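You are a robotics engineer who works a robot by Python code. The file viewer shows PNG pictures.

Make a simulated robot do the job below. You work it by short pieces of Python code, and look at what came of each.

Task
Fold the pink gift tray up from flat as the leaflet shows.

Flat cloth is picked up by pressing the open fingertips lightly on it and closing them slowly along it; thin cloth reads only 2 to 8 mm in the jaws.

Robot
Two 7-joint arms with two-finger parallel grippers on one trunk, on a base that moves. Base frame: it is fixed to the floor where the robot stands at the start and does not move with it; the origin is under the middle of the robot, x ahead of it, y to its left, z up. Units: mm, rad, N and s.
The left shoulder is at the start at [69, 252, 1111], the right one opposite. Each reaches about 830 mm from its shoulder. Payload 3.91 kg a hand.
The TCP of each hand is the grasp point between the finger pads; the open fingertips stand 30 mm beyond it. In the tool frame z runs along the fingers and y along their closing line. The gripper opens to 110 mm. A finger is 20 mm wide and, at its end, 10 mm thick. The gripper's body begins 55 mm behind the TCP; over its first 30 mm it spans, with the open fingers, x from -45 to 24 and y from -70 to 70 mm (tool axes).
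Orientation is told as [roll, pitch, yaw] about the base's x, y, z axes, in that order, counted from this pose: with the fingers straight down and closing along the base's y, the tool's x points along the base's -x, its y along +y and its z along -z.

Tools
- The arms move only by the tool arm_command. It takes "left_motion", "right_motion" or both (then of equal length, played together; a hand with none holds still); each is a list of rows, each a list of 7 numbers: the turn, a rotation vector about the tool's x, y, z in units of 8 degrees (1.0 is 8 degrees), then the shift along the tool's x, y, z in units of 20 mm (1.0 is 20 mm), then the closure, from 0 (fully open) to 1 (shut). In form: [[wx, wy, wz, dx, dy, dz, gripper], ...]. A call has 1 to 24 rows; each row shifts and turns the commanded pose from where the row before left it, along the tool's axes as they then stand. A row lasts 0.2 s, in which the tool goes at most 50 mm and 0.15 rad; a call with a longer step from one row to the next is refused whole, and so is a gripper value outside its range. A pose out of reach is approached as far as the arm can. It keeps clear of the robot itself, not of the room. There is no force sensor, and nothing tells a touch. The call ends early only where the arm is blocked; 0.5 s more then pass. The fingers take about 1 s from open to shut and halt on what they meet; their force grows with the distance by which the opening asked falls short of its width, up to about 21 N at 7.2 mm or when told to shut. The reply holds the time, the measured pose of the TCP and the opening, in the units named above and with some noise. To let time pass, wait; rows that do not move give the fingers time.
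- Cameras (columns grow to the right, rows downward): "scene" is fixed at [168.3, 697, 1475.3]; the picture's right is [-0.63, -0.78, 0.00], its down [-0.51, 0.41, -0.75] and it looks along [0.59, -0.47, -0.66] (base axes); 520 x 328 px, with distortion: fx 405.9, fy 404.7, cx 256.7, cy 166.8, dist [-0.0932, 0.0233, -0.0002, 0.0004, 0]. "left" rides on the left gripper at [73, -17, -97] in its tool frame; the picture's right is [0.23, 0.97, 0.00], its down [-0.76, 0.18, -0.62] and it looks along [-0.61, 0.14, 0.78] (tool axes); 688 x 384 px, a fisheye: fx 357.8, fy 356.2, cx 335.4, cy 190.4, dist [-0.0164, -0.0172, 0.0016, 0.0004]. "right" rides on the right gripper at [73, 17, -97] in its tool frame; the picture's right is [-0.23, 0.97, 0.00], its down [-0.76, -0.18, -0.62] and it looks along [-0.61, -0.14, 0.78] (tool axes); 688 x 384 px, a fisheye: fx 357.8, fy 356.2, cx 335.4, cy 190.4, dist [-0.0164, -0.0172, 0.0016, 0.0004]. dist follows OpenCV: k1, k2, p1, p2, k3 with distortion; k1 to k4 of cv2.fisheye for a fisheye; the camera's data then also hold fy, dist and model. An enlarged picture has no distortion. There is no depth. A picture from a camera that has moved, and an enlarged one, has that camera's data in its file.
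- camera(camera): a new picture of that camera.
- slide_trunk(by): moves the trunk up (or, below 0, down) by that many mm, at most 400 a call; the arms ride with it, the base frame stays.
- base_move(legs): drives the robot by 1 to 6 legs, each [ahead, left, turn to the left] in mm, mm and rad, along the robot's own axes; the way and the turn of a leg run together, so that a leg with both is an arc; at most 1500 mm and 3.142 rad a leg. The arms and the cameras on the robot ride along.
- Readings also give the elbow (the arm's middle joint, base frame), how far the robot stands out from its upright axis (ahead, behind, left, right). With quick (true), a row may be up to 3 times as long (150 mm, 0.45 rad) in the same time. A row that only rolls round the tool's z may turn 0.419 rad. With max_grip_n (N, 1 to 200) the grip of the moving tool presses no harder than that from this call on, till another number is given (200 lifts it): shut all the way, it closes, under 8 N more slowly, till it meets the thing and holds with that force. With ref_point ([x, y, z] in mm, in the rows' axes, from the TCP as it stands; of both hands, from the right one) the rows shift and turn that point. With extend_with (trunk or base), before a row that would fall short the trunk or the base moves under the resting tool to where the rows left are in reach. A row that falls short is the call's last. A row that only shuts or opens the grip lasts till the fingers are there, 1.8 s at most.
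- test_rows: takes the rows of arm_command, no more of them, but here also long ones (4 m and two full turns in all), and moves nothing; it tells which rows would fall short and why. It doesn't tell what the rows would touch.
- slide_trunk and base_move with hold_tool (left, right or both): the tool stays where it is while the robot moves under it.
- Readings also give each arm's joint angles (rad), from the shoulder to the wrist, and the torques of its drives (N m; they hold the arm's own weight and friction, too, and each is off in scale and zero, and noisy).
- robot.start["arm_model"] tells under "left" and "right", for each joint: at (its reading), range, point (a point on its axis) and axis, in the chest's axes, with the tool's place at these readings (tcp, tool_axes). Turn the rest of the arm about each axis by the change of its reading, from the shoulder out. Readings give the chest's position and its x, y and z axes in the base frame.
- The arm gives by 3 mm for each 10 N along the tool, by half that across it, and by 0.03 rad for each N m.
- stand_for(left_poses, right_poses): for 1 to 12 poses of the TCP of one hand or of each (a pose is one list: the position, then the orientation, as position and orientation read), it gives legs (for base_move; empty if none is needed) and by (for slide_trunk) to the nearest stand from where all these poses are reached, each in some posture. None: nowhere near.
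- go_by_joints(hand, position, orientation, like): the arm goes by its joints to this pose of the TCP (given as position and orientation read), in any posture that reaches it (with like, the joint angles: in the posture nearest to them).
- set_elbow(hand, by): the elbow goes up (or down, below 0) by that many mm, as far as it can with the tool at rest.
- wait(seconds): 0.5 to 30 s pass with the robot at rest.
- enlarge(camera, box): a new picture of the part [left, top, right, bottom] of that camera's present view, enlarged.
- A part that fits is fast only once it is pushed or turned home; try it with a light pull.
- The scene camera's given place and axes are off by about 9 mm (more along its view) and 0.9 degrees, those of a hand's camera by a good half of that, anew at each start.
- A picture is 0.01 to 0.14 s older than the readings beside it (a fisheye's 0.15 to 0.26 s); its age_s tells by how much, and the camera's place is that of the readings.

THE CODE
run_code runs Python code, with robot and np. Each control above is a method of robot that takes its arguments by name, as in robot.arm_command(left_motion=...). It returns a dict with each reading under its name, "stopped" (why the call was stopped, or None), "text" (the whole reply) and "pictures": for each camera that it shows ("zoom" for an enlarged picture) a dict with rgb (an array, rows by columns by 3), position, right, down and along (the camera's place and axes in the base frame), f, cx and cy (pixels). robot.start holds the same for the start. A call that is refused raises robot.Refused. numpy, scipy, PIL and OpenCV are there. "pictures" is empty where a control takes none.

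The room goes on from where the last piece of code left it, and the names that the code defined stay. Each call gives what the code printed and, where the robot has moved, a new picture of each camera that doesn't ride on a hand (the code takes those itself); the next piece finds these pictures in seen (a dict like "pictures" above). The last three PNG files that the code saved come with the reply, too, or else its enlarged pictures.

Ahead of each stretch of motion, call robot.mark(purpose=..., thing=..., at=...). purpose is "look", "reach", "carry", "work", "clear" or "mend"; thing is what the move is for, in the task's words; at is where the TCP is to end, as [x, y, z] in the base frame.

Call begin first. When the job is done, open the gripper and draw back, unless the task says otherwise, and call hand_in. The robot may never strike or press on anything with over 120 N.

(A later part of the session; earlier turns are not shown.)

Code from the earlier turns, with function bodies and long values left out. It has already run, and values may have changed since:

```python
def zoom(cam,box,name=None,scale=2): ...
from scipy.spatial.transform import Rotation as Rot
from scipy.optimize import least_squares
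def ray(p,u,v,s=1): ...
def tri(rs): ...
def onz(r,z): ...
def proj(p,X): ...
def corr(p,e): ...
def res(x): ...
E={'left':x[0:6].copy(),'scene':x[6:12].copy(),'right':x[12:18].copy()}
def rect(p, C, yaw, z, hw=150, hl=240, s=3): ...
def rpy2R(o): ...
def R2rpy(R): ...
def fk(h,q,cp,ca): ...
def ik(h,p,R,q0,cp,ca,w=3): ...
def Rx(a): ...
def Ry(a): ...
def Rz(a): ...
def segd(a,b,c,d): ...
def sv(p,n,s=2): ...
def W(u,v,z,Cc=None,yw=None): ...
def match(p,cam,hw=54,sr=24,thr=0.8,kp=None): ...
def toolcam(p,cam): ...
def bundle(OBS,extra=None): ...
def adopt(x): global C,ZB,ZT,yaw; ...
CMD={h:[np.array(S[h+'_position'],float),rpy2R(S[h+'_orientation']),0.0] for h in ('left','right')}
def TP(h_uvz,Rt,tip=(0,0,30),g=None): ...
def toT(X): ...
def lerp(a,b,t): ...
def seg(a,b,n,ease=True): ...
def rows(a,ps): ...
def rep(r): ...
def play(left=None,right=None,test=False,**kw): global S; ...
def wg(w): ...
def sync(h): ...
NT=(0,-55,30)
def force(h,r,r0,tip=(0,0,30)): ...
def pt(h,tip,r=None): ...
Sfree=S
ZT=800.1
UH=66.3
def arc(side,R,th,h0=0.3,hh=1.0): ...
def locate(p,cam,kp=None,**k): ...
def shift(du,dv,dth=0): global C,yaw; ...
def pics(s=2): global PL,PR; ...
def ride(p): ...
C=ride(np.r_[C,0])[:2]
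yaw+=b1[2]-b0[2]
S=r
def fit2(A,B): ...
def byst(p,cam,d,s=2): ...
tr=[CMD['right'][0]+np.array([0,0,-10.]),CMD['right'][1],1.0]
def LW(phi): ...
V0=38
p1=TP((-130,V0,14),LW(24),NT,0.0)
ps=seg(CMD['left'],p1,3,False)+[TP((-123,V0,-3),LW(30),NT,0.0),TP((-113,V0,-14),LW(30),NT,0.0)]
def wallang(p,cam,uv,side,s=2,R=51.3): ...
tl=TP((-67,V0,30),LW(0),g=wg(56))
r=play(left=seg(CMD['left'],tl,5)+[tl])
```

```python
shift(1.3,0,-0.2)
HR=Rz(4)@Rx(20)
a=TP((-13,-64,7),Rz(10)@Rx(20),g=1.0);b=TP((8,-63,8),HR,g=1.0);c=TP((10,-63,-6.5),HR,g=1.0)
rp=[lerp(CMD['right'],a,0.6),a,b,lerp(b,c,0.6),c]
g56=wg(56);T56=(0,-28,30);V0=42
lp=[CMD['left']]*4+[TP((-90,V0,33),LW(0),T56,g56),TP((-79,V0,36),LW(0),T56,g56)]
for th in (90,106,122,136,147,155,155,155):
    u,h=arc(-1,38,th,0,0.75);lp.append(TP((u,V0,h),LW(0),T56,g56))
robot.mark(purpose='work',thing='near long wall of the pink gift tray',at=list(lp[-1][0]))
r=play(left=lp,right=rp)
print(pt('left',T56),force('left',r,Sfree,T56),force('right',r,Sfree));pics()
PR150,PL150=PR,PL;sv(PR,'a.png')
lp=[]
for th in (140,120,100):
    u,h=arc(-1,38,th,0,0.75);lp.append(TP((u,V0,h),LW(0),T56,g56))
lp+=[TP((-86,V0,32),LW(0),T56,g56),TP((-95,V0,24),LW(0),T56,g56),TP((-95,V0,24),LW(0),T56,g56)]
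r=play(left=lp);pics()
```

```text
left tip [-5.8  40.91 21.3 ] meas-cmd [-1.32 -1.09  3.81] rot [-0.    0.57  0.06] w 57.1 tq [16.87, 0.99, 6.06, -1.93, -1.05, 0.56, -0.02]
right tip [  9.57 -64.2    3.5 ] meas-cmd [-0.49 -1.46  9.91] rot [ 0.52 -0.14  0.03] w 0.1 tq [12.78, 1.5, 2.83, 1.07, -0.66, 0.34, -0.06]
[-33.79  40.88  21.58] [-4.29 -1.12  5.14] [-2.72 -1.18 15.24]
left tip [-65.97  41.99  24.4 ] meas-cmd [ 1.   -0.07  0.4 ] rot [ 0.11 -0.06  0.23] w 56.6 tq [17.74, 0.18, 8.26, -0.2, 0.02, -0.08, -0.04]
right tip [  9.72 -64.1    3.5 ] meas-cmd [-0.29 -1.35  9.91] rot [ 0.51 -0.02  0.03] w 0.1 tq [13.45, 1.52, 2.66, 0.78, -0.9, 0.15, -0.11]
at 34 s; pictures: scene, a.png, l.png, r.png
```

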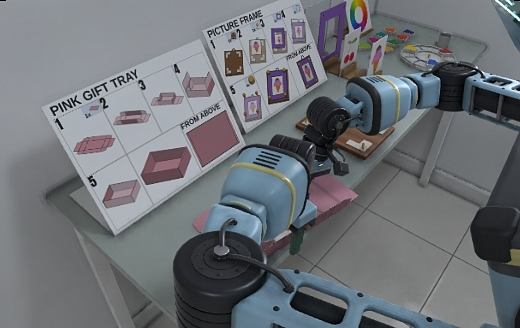

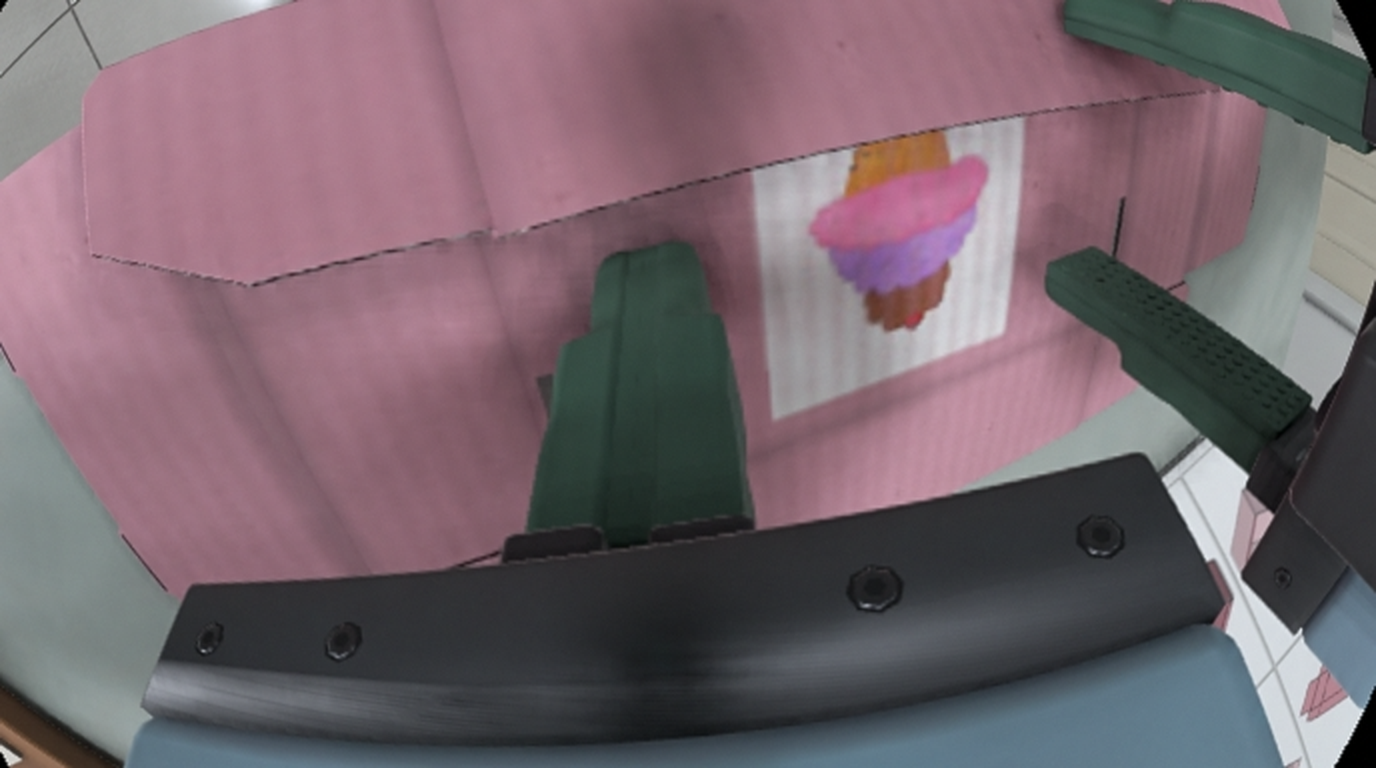

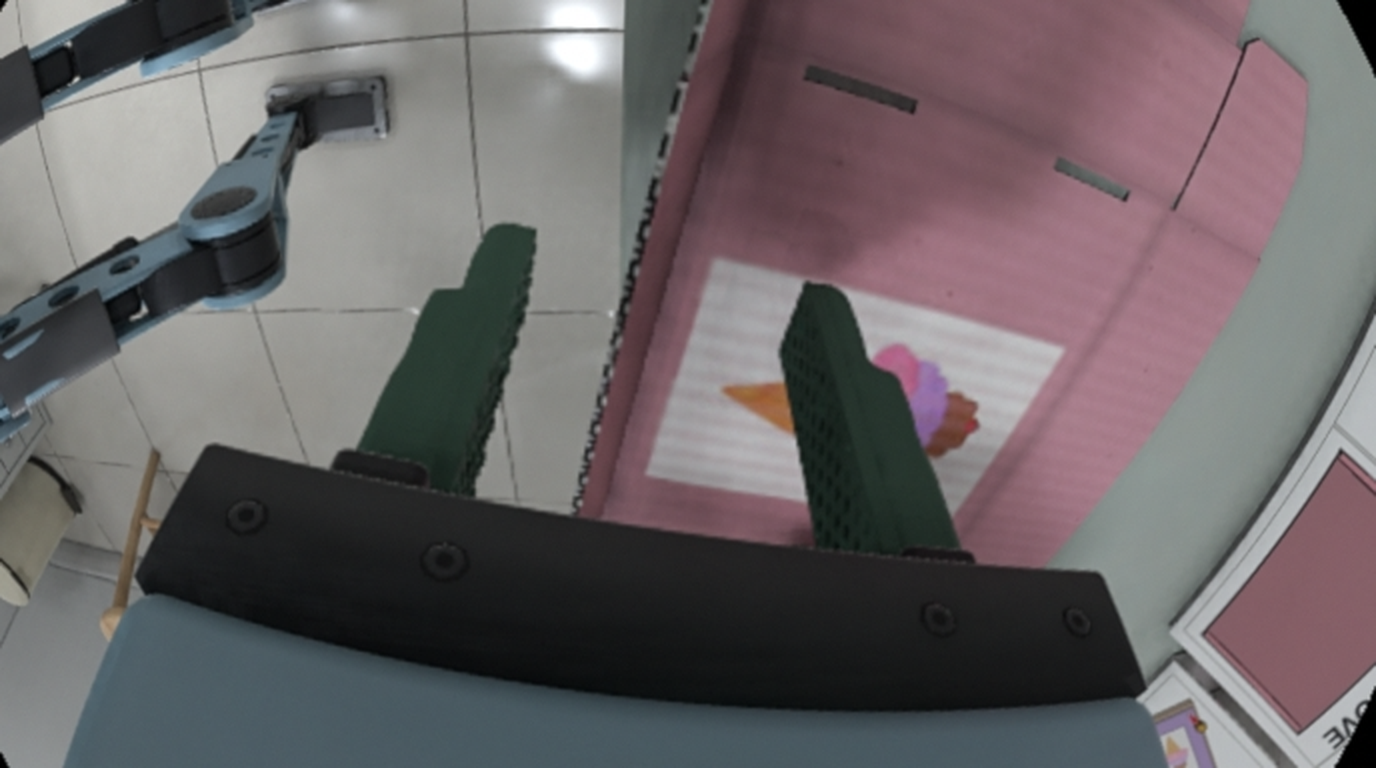

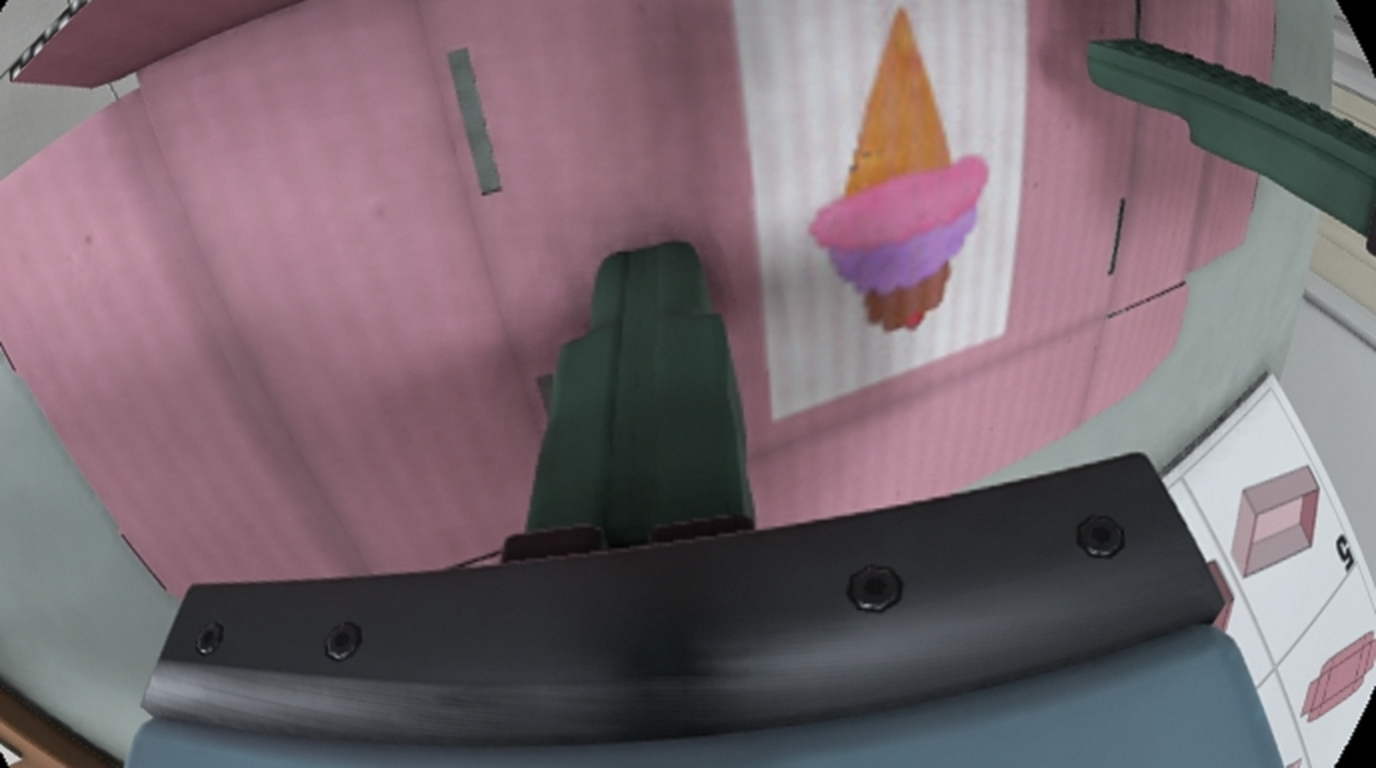

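```python
byst(PL,'left',{'nl':(713,258),'fl':(1063,348),'nr':(646,476)})
byst(PR,'right',{'fl':(1004,333),'fr':(774,420),(-49.5,-91):(458,51),(-21.3,-91):(491,193)})
print('pressed',wallang(PR150,'right',(600,208),-1),wallang(PR150,'right',(850,145),-1))
print('rest',wallang(PL,'left',(675,110),-1),wallang(PL,'left',(590,460),-1))
PLc=corr(PL,E['left'])
for uv in [(624,10),(622,150),(619,280)]: print(onz(ray(PLc,*uv,2),ZT),toT(onz(ray(PLc,*uv,2),ZT)))
print(C,np.degrees(yaw))
```

```text
left (array([-0.39,  0.8 ]), np.float64(-0.7058710930642158), np.float64(0.6371892387174937))
right (array([ 3.38, -0.79]), np.float64(-0.8473692557738682), np.float64(0.33987571641590214))
pressed None None
rest (78.2, array([-76.77,  90.26,  50.97])) (77.4, array([-77.48,  14.4 ,  50.82]))
[517.46 382.02 800.1 ] [-88.99  96.42   0.  ]
[523.49 349.17 800.1 ] [-82.75  63.6    0.  ]
[529.23 314.41 800.1 ] [-76.79  28.88   0.  ]
[605.84 285.05] -0.35876105650480755
at 34 s; pictures: none, as the robot has not moved
```

```python
shift(0,0.3,-0.7)
lp=[TP((-82,V0,33),LW(0),T56,g56)]
for th in (90,112,134,152,166,175,175):
    u,h=arc(-1,39,th,0,0.75);lp.append(TP((u,V0,h),LW(0),T56,g56))
r=play(left=lp)
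print(pt('left',T56),force('left',r,Sfree,T56),force('right',r,Sfree))
lp=[]
for th in (158,135,112):
    u,h=arc(-1,39,th,0,0.75);lp.append(TP((u,V0,h),LW(0),T56,g56))
lp+=[TP((-73,V0,33),LW(0),T56,g56),TP((-86,V0,22),LW(0),T56,g56),TP((-94.5,V0,14),LW(0),T56,g56),TP((-94.5,V0,14),LW(0),T56,g56)]
r=play(left=lp);pics()
```

```text
left tip [-2.27 41.67 15.81] meas-cmd [-2.1  -0.28 10.9 ] rot [-0.11  1.26 -0.21] w 58.1 tq [11.29, 0.03, 2.18, -1.67, -1.56, 1.58, 0.03]
right tip [ 10.73 -64.13   3.61] meas-cmd [-0.27 -1.26 10.01] rot [ 0.61 -0.47 -0.03] w 0.1 tq [12.92, 1.31, 2.84, 1.93, -0.29, 0.5, -0.03]
[-30.27  41.77  16.42] [-6.79  0.64 19.61] [-0.79 -0.57 13.89]
left tip [-66.86  41.48  13.2 ] meas-cmd [-0.42 -0.58 -0.8 ] rot [ 0.11 -0.11 -0.1 ] w 56.6 tq [17.61, 0.48, 8.25, -0.42, 0.02, -0.11, -0.09]
right tip [ 10.72 -64.2    3.49] meas-cmd [-0.07 -1.25  9.91] rot [ 0.46 -0.08  0.08] w 0.1 tq [12.35, 1.46, 3.16, 0.96, -0.73, 0.17, -0.03]
at 37 s; pictures: scene, l.png, r.png
```

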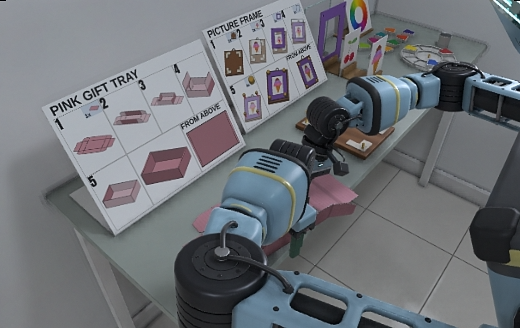

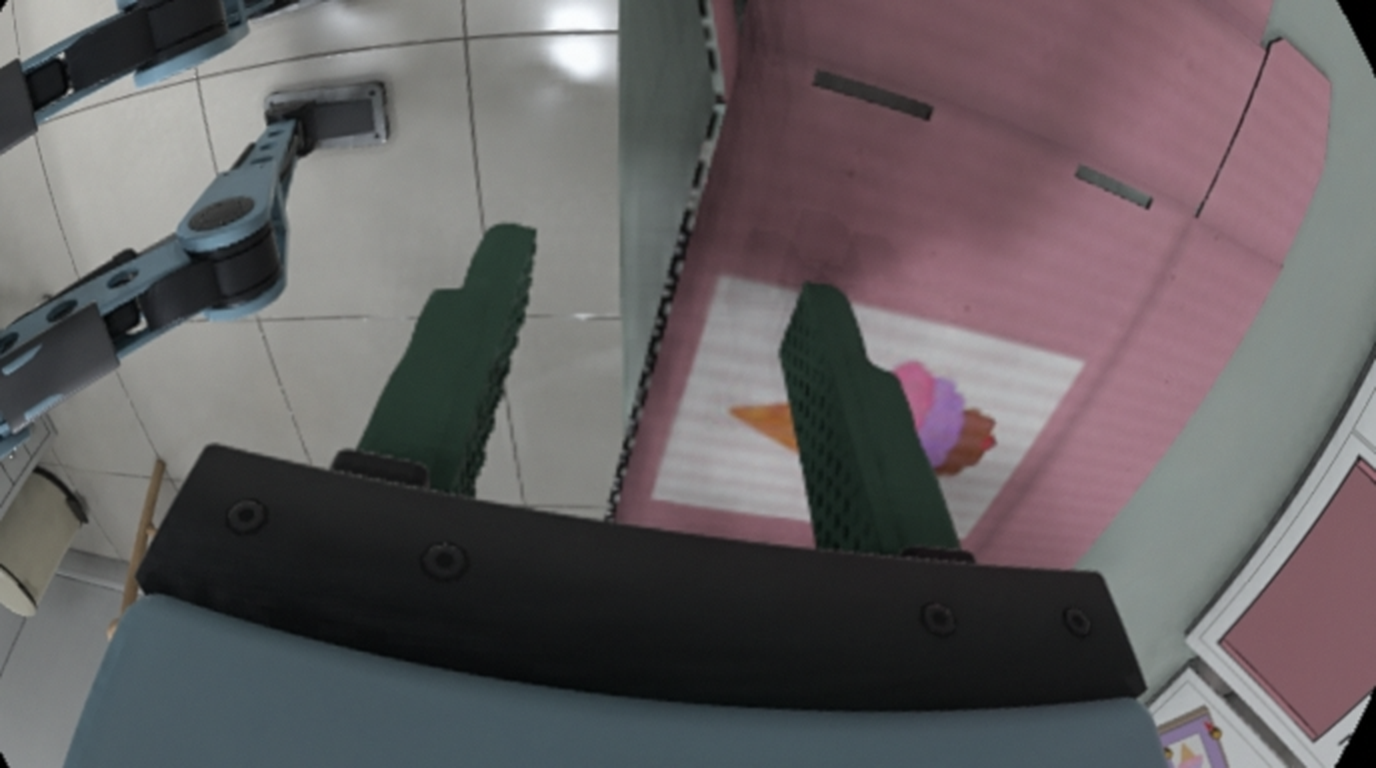

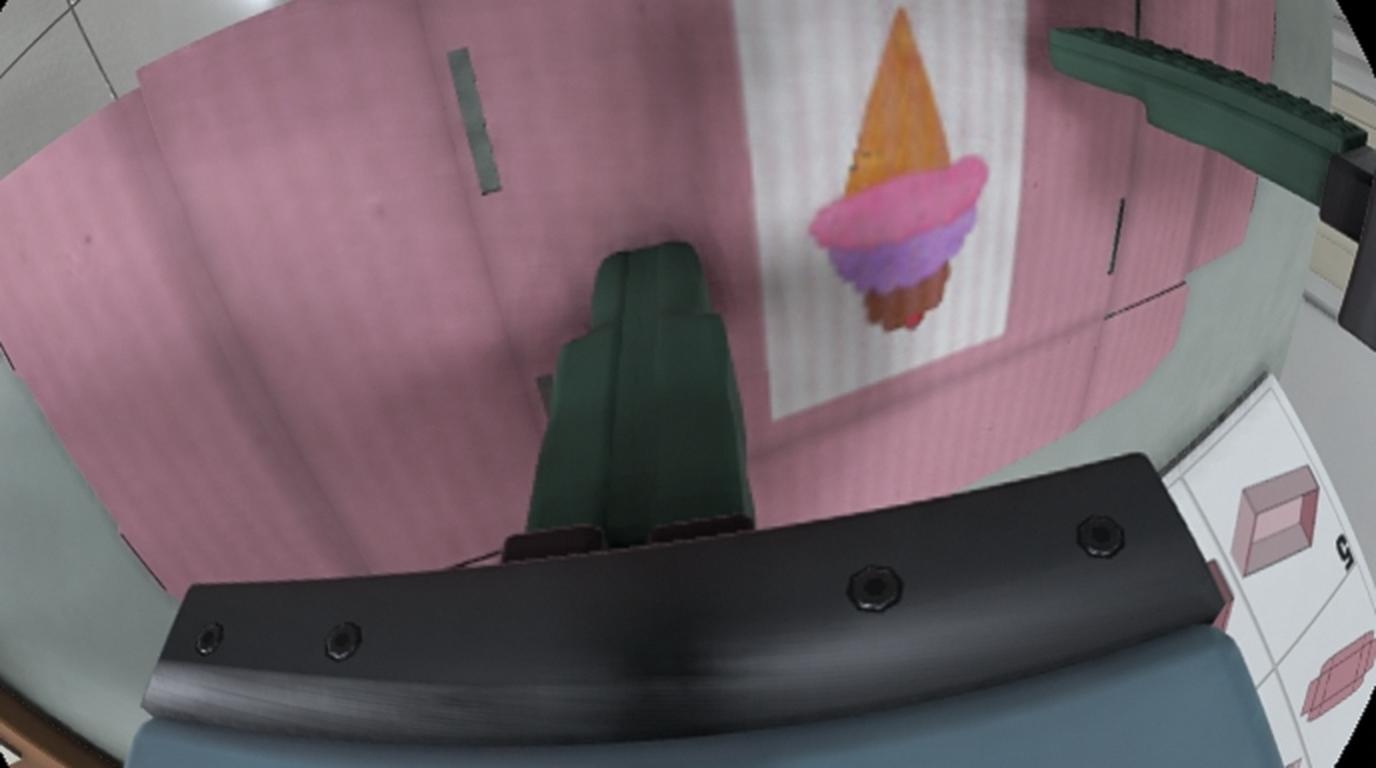

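```python
print('rest',wallang(PL,'left',(690,215),-1),wallang(PL,'left',(620,470),-1))
zs3=zoom('scene',[280,160,380,260],'a.png',2)
z=zoom('left',[300,0,420,120],'b.png',2)
z7=zoom('right',[0,0,160,100],'c.png',1)
```

```text
rest (84.5, array([-71.2 ,  76.55,  51.82])) (83.7, array([-71.97,  22.96,  51.74]))
at 37 s; pictures: a.png, b.png, c.png
```

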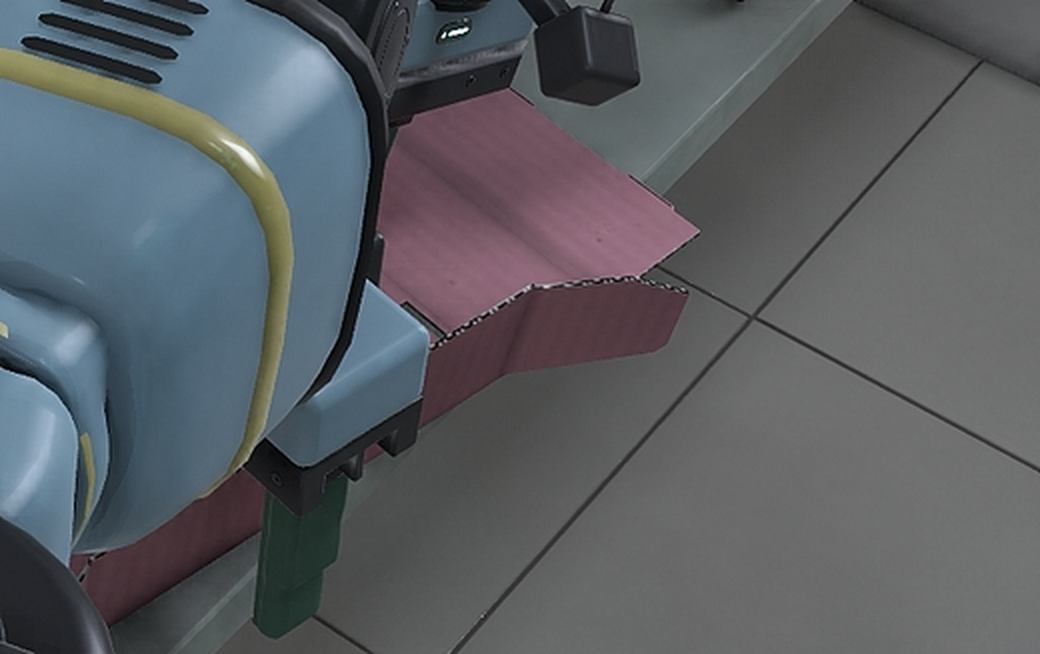

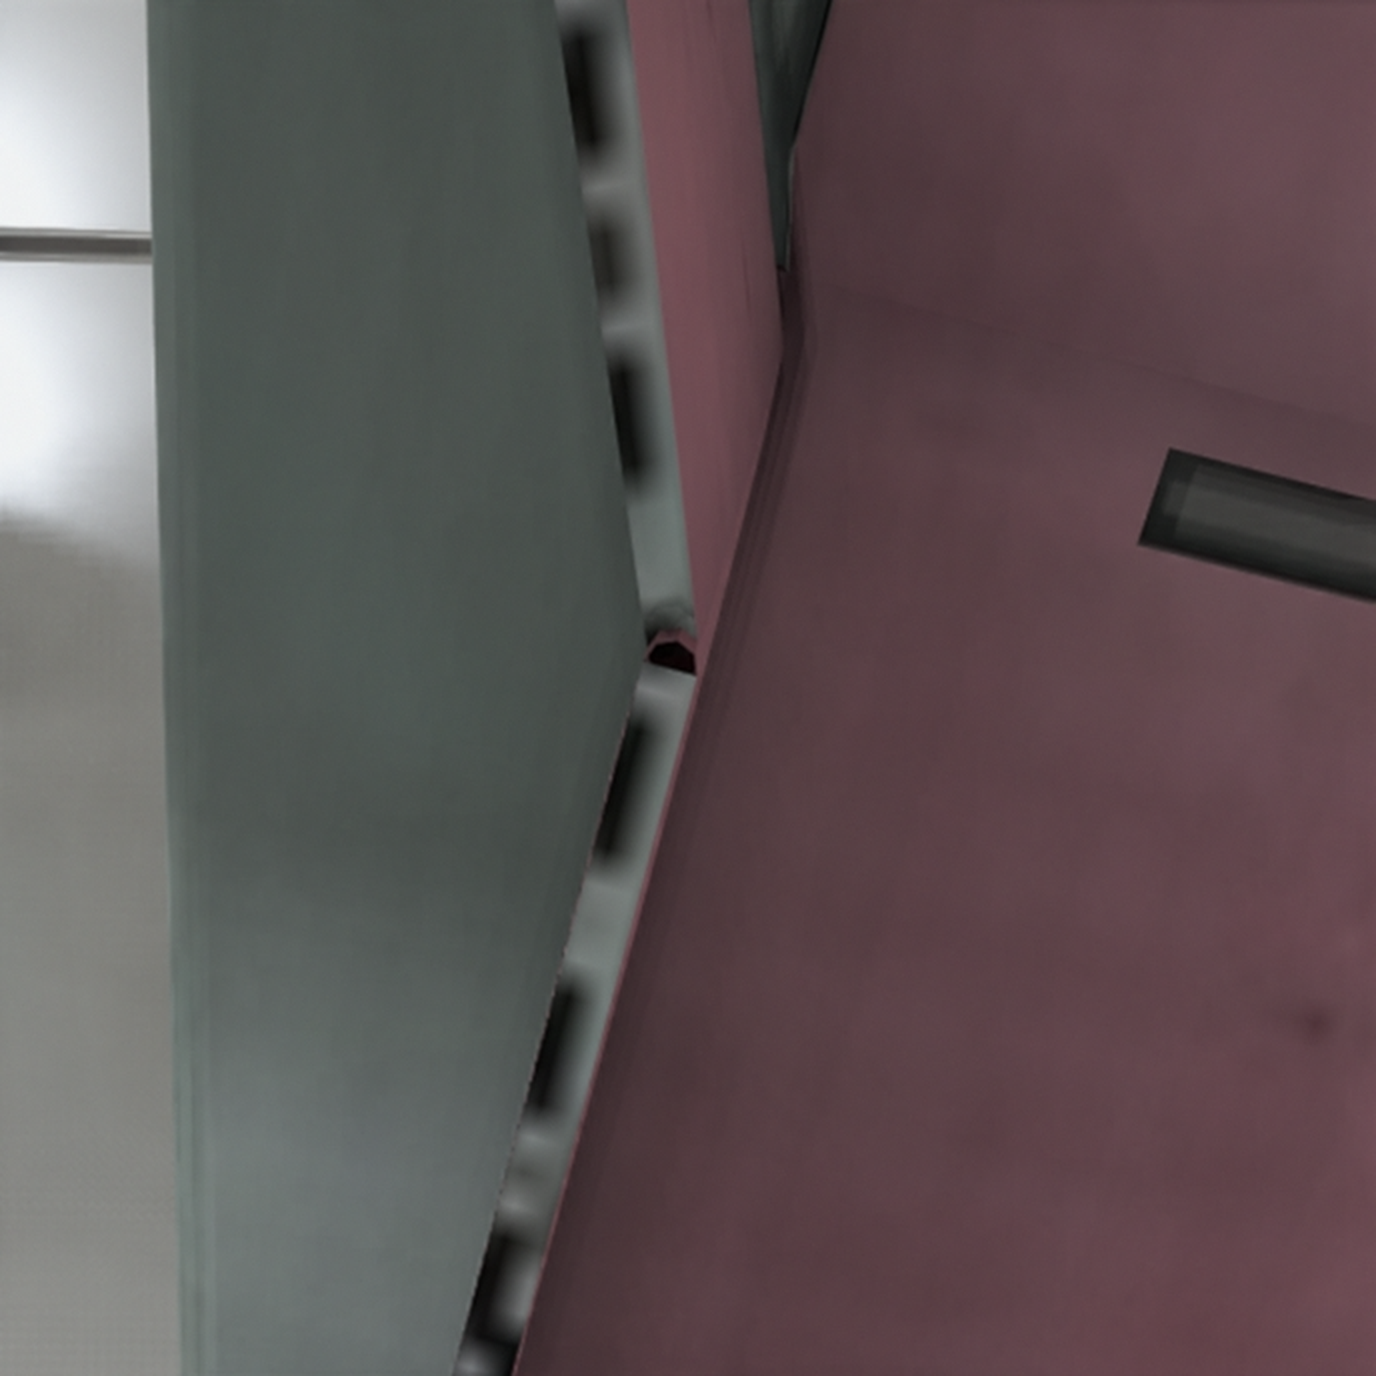

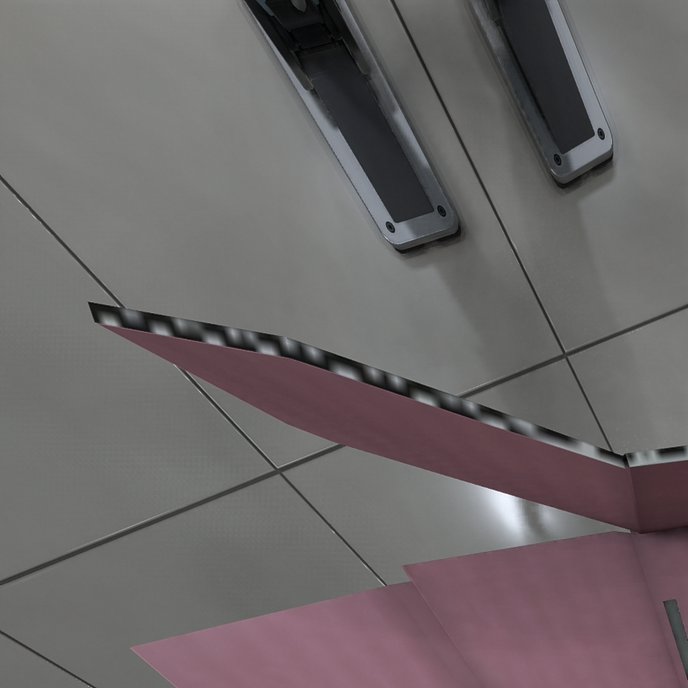

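```python
def PN(phi,lift=0,g=1.0,r_=12):
    return TP((-UH-r_*np.sin(np.radians(phi)),V0,0.75+lift+r_*np.cos(np.radians(phi))),LW(phi),g=g)
robot.mark(purpose='reach',thing='near long wall of the pink gift tray',at=list(PN(6)[0]))
r=play(left=[lerp(CMD['left'],PN(6,g=wg(14)),t) for t in (0.4,0.8,1)]+[PN(6,g=1.0)]*2,max_grip_n=15)
print(r['left_grip_width'])
L0=[np.copy(x) for x in CMD['left']]
up=TP((14,-63,30),HR,g=1.0)
C=np.array([576.0,280.0]);yaw=np.radians(10.15)
RB=lambda back,lean: Ry(back)@Rx(lean)
mid=TP((105,-50,75),RB(15,20),g=1.0);end=TP((150,-45,34),RB(33,20),g=1.0)
rp=[lerp(CMD['right'],up,0.4),up]+seg(up,mid,4,False)+seg(mid,end,4)+[end]
A=PN(10,4);B=PN(25,3)
lp=[CMD['left']]*2+seg(CMD['left'],A,4)+seg(A,B,4)+[B]
play(left=lp,right=rp,test=True)
```

```text
left tip [-67.13  41.28  13.09] meas-cmd [ 0.17 -0.75  0.38] rot [ 0.06 -0.47  0.07] w 1.5 tq [16.21, 0.79, 7.2, 1.3, 0.5, -0.64, -0.05]
right tip [  9.61 -63.71   3.23] meas-cmd [-1.18 -0.87  9.61] rot [ 0.69 -0.06  0.08] w 0.1 tq [12.26, 2.58, 2.79, 0.89, -0.82, 0.43, -0.02]
1.5
right hand would fall short: row 8, 9, 10 (row 8: the arm is stretched; short by 19.0 mm and 0.087 rad; no clear posture reaches the last pose from here; it does with the base 100.0 mm ahead and 0.0 to the left and the trunk moved by -150.0; with extend_with the robot looks for a place from which the rows are in reach)
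at 40 s; pictures: scene
```

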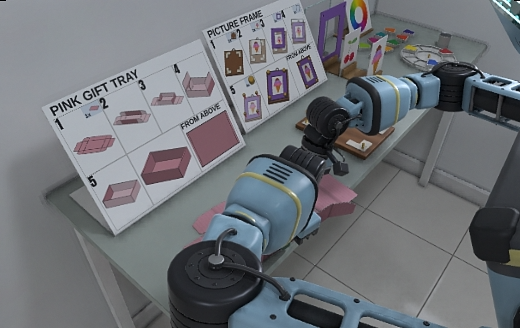

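```python
def P6(p): return [float(v) for v in np.r_[p[0],R2rpy(p[1])]]
ramp=TP((113,-45,10),RB(33,20),g=1.0);pre=TP((135,-45,12),RB(33,20),g=1.0)
print(robot.stand_for(left_poses=[P6(B)],right_poses=[P6(ramp),P6(pre)])['text'])
for dx in (-50,-80,-110):
    B2=[B[0]+Rz(12.4)@np.array([dx,0,0]),B[1],1.0];print(dx,end=' ');play(left=seg(CMD['left'],B2,6),test=True)
for dx in (-60,-90,-120):
  for b_,l_ in ((33,20),(28,30)):
    q=TP((132+dx,-45,12),RB(b_,l_),g=1.0);m=TP((60+dx,-50,60),RB(15,20),g=1.0);print(dx,b_,l_,end=' ');play(right=seg(CMD['right'],m,5)+seg(m,q,5),test=True)
cp=np.array(S['chest position']);ca=S['chest axes']
for dx in (-60,-90,-120):
  for b_,l_ in ((33,20),(28,30)):
    q=TP((132+dx,-45,12),RB(b_,l_),g=1.0);print(dx,b_,l_,*ik('right',q[0],q[1],S['right_joint angles'],cp,ca,w=.5))
```

```text
legs: [[150.0, 0.0, 0.0], [0.0, 0.0, 0.262]]
by: 0.0
-50 every row is in reach
-80 every row is in reach
-110 every row is in reach
-60 33 20 right hand would fall short: row 10 (row 10: the arm is stretched; short by 9.0 mm and 0.017 rad; the last pose is in reach with the trunk moved by -50.0 mm; with extend_with the robot looks for a place from which the rows are in reach)
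-60 28 30 every row is in reach
-90 33 20 every row is in reach
-90 28 30 every row is in reach
-120 33 20 every row is in reach
-120 28 30 every row is in reach
-60 33 20 [ 1.88 -0.1  -1.41  0.19 -1.26  1.78 -2.69] 9.927719096264404
-60 28 30 [ 1.79  0.14 -1.28  0.62 -1.26  1.62 -2.53] 8.04129394547368e-05
-90 33 20 [ 1.81  0.09 -1.34  0.62 -1.28  1.75 -2.46] 7.845378725739778e-05
-90 28 30 [ 1.75  0.28 -1.31  0.93 -1.22  1.54 -2.38] 3.648988950686e-05
-120 33 20 [ 1.78  0.23 -1.38  0.93 -1.23  1.67 -2.3 ] 3.630980589100947e-05
-120 28 30 [ 1.73  0.37 -1.33  1.15 -1.21  1.48 -2.28] 2.2836765260341057e-05
at 40 s; pictures: scene
```

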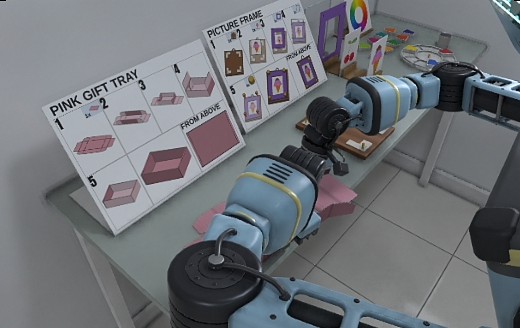

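```python
mid=TP((48,-45,72),RB(28,22),g=1.0)
rp=[lerp(CMD['right'],up,0.4),up]+seg(up,mid,6)
lp=[CMD['left']]*2+seg(CMD['left'],A,4)+seg(A,B,4)
robot.mark(purpose='carry',thing='pink gift tray blank, squared to the edge and tipped',at=list(B[0]))
r=play(left=lp,right=rp)
robot.mark(purpose='reach',thing='far long wall of the pink gift tray',at=list(TP((148,-45,72),RB(28,22))[0]))
r=robot.base_move(legs=[[100,0,0]],hold_tool='left');print(r['stopped'],r['robot x, y, heading'])
r=robot.wait(seconds=0.5);S=r;rep(r);print(r['stands out'])
sync('right');pics()
```

```text
left tip [-71.71  43.12  15.23] meas-cmd [-0.38  1.05  0.59] rot [ 0.17 -0.1  -0.08] w 1.5 tq [14.82, 0.95, 7.69, 0.66, -0.54, -0.07, -0.07]
right tip [ 48.06 -45.05  73.21] meas-cmd [-0.03 -0.1   1.24] rot [ 0.1  -0.21 -0.01] w 0.1 tq [22.26, 0.75, 6.54, 3.09, 0.58, 0.09, 0.03]
None [163.0, 190.1, 0.214]
left tip [-73.28  42.88  15.03] meas-cmd [-1.95  0.83  0.39] rot [ 0.11 -0.1  -0.02] w 1.5 tq [12.83, 0.07, 6.71, 1.53, -0.49, -0.31, -0.02]
right tip [147.12 -42.76  73.81] meas-cmd [99.02  2.18  1.84] rot [ 0.1  -0.21 -0.06] w 0.1 tq [22.82, 0.24, 6.54, 3.19, 0.6, 0.18, -0.03]
[721.0, 300.0, 390.0, 371.0]
at 46 s; pictures: scene, l.png, r.png
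```

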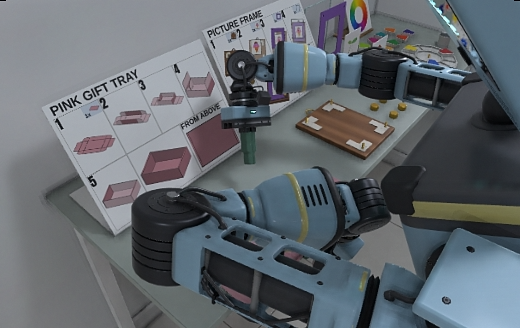

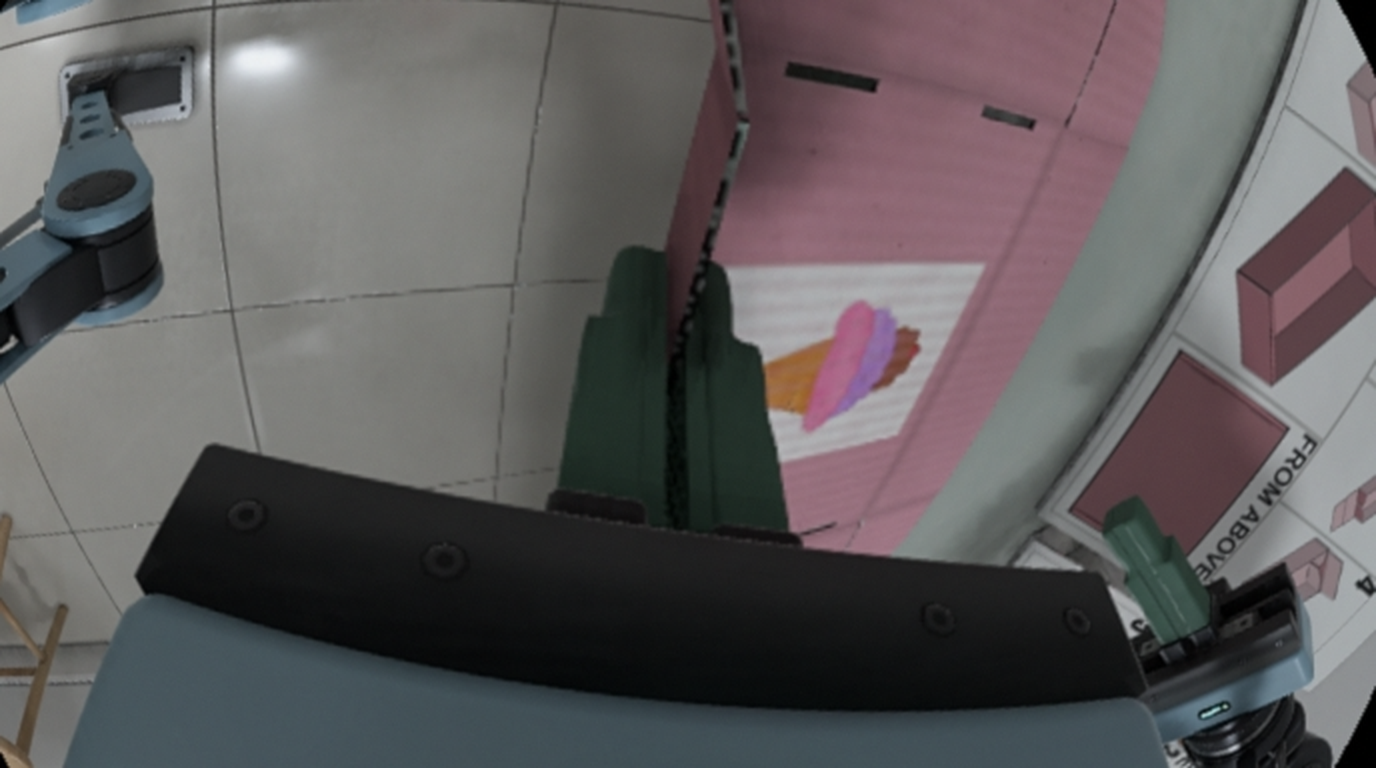

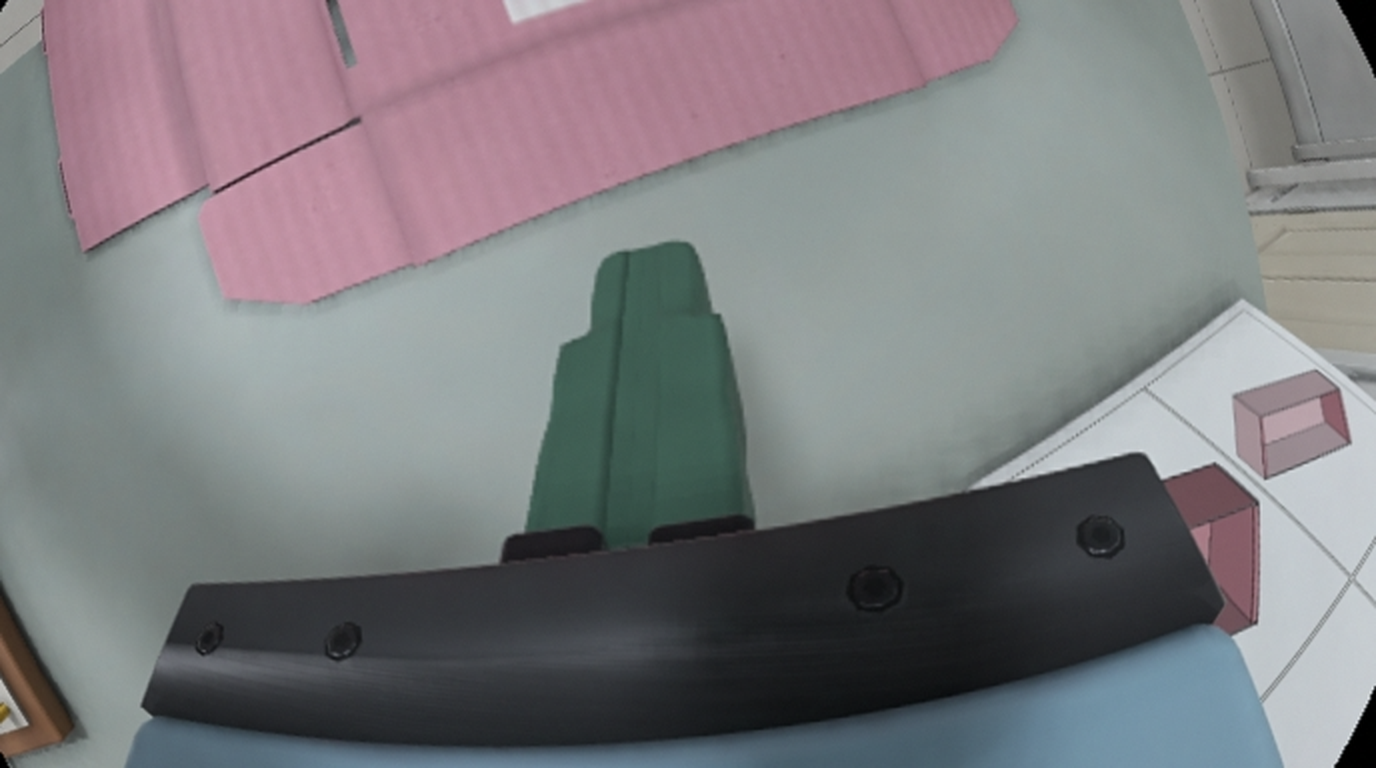

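```python
sync('left')
def tri2(a,b,s=2):
    X,e=tri([ray(corr(PL,E['left']),*a,s),ray(corr(PR,E['right']),*b,s)]);return toT(X),e
print(tri2((1129,148),(926,85)),tri2((833,524),(360,120)),tri2((899,435),(512,23)))
def fitpose(obs,x0=(0,0,0,0,0,0)):
    def f(x):
        R=Rot.from_euler('xyz',x[3:],degrees=True).as_matrix();r=[]
        for p,cam,X,uv in obs:
            Y=R@np.array(X,float)+x[:3];r+=list(proj(corr(p,E[cam]),W(Y[0],Y[1],ZT+Y[2]))[0]-((np.array(uv)+.5)/2-.5))
        return r
    s=least_squares(f,np.array(x0,float));return s.x,np.sqrt(2*s.cost/len(s.fun))
obs=[(PL,'left',(55.9,39.7,1.5),(985,264)),(PL,'left',(55.9,-39.7,1.5),(899,435)),(PL,'left',(117.5,94,1.5),(1129,148)),(PL,'left',(66.8,94,1.5),(1067,124)),(PL,'left',(66.8,-94,1.5),(833,524)),
(PR,'right',(55.9,-39.7,1.5),(512,23)),(PR,'right',(66.8,-94,1.5),(360,120)),(PR,'right',(117.5,94,1.5),(926,85)),(PR,'right',(117.5,-94,1.5),(416,268)),(PR,'right',(61,-203,1.5),(86,251))]
x,e=fitpose(obs);print(x,e)
R=Rot.from_euler('xyz',x[3:],degrees=True).as_matrix();print(R@np.array([117.5,-45,0])+x[:3],R@np.array([-66.3,42,0])+x[:3])
```

```text
(array([116.28,  94.14,   1.77]), [0.8, 0.8]) (array([ 58.81, -98.28,  -6.74]), [6.2, 6.2]) (array([ 54.06, -38.74,   2.51]), [0.7, 0.7])
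[-2.67  0.44  1.03  1.63  1.9  -0.36] 3.49150251834286
[114.44 -45.27  -4.13] [-68.63  42.84   4.42]
at 46 s; pictures: none, as the robot has not moved
```

```python
B2=PN(29,38);RR=RB(33,22)
pre=TP((140,-45,12),RR,g=1.0)
play(left=seg(CMD['left'],B2,5),right=seg(CMD['right'],pre,5),test=True)
robot.mark(purpose='reach',thing='far long wall of the pink gift tray',at=list(pre[0]))
r=play(left=seg(CMD['left'],B2,5)+[B2],right=seg(CMD['right'],pre,5));pics()
```

```text
every row is in reach
left tip [-71.95  41.21  49.95] meas-cmd [ 0.2  -0.62  0.72] rot [-0.34  0.07 -0.08] w 1.5 tq [12.92, 0.66, 6.72, 0.95, -0.52, -0.21, -0.04]
right tip [140.88 -44.34   9.81] meas-cmd [ 0.8   0.69 -2.13] rot [-0.1  -0.17 -0.06] w 0.1 tq [23.05, -0.4, 5.35, 3.44, 0.55, 0.31, -0.09]
at 48 s; pictures: scene, l.png, r.png
```

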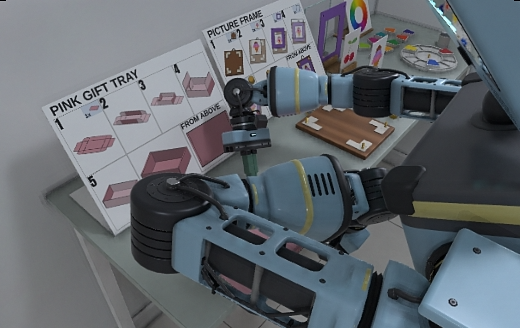

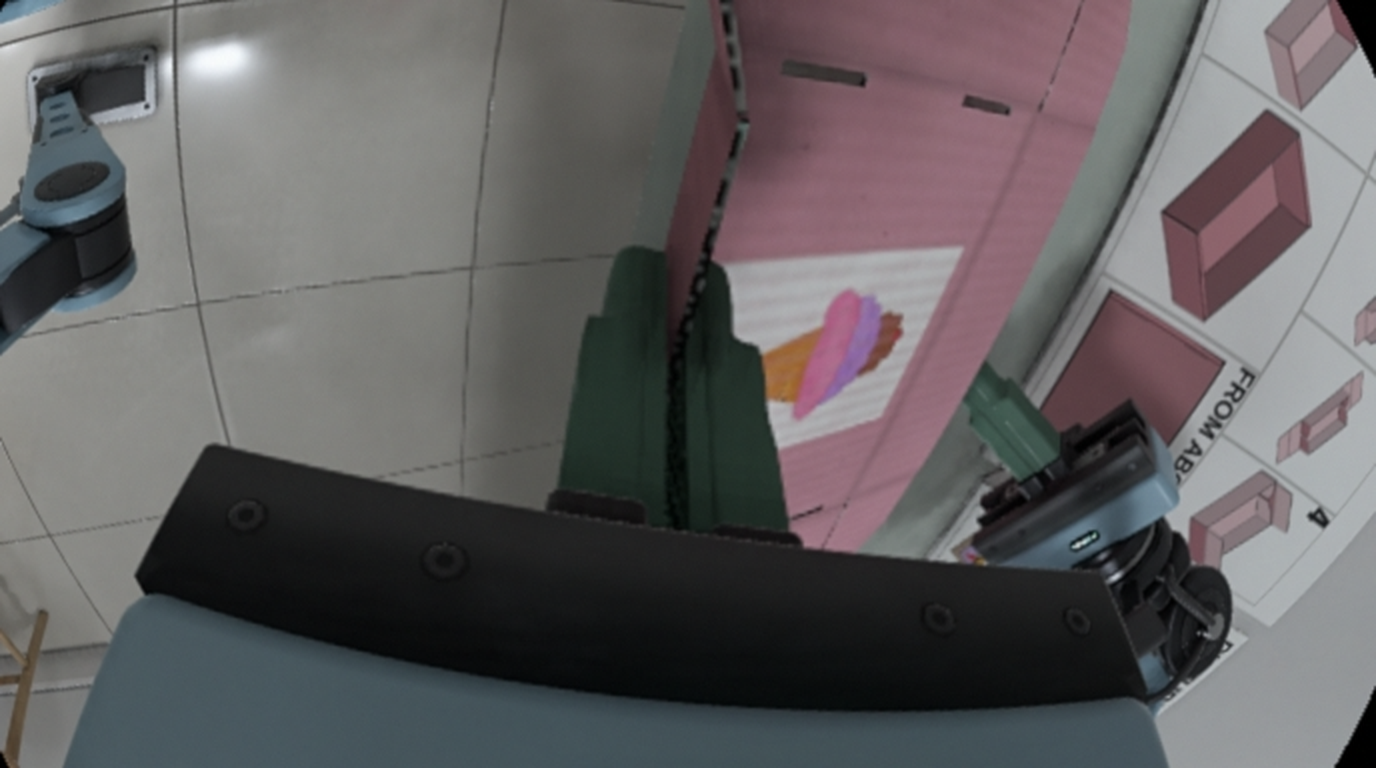

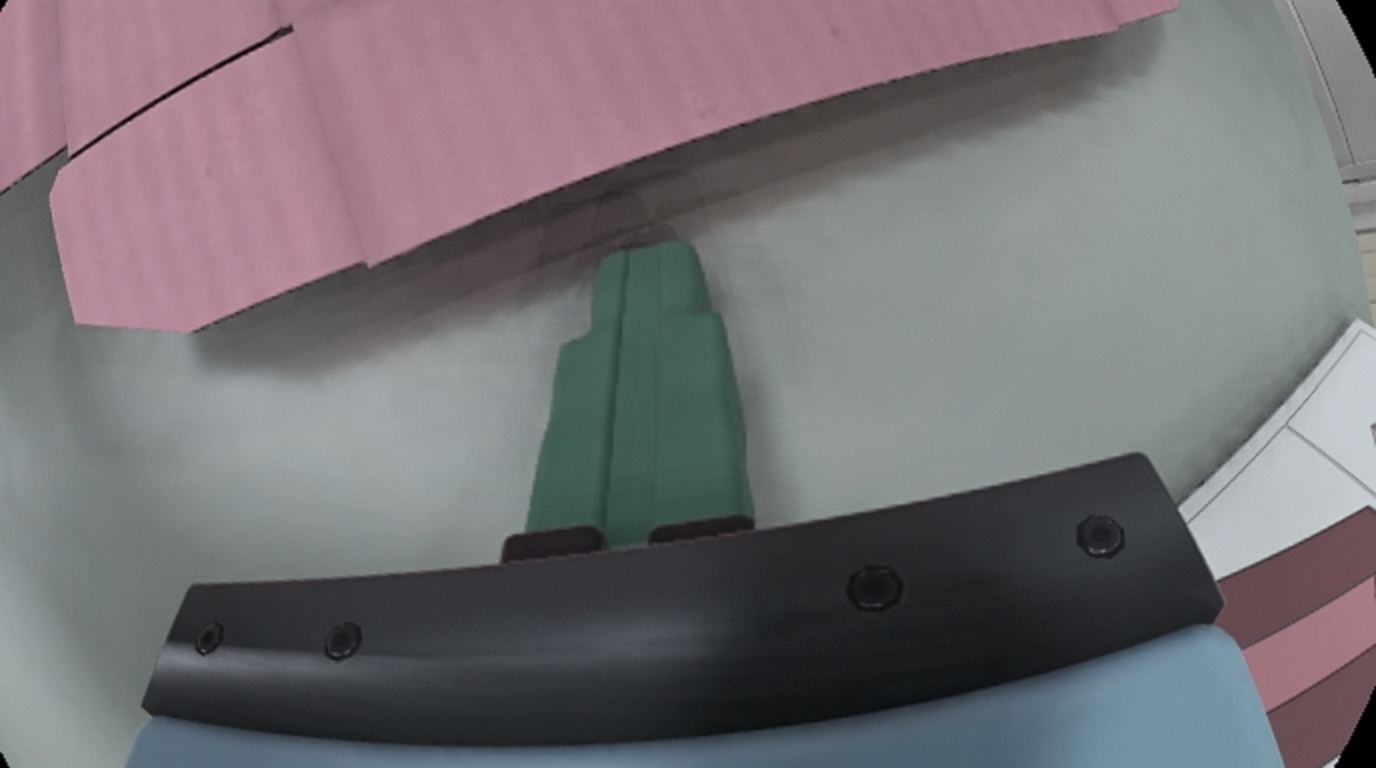

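```python
print(tri2((1095,130),(1118,31)),tri2((822,509),(292,29)))
obs=[(PL,'left',(55.9,39.7,1.5),(964,247)),(PL,'left',(55.9,-39.7,1.5),(882,417)),(PL,'left',(117.5,94,1.5),(1095,130)),(PL,'left',(66.8,94,1.5),(1039,110)),(PL,'left',(-49.5,91,1.5),(782,67)),
(PR,'right',(66.8,-94,1.5),(292,29)),(PR,'right',(117.5,94,1.5),(1118,31)),(PR,'right',(117.5,-94,1.5),(368,267))]
x,e=fitpose(obs);print(x,e)
R=Rot.from_euler('xyz',x[3:],degrees=True).as_matrix();print(R@np.array([117.5,-45,0])+x[:3],R@np.array([-66.3,42,0])+x[:3])
```

```text
(array([118.61,  91.84,  33.27]), [1.1, 1.1]) (array([ 59.77, -99.76,  28.61]), [4.6, 4.6])
[ 0.71 -1.28 35.02 -0.11  1.57 -0.06] 0.7426058753403627
[118.12 -46.41  31.89] [-65.52  40.78  36.75]
at 48 s; pictures: none, as the robot has not moved
```

```python
CMD['right'][0]=CMD['right'][0]+np.array([0.8,0.7,-1.0])*0  # keep the commanded pose
r1=TP((115,-45,12),RR,g=1.0);r2=TP((111,-45,12),RR,g=1.0)
rp=seg(CMD['right'],r1,3)+seg(r1,r2,5)
lp=[CMD['left']]*3+seg(CMD['left'],PN(10,0.5),5)
robot.mark(purpose='work',thing='far long wall of the pink gift tray',at=list(r2[0]))
r=play(left=lp,right=rp);pics()
```

```text
left tip [-68.02  41.01  11.93] meas-cmd [ 0.5  -0.87 -1.11] rot [-0.17  0.26 -0.31] w 1.6 tq [14.46, 0.72, 7.74, 0.88, -0.47, -0.14, 0.05]
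right tip [111.92 -44.5   10.01] meas-cmd [ 0.81  0.49 -1.93] rot [-0.1  -0.17 -0.18] w 0.1 tq [22.15, -0.41, 6.7, 4.08, 0.75, 0.26, -0.01]
at 50 s; pictures: scene, l.png, r.png
```

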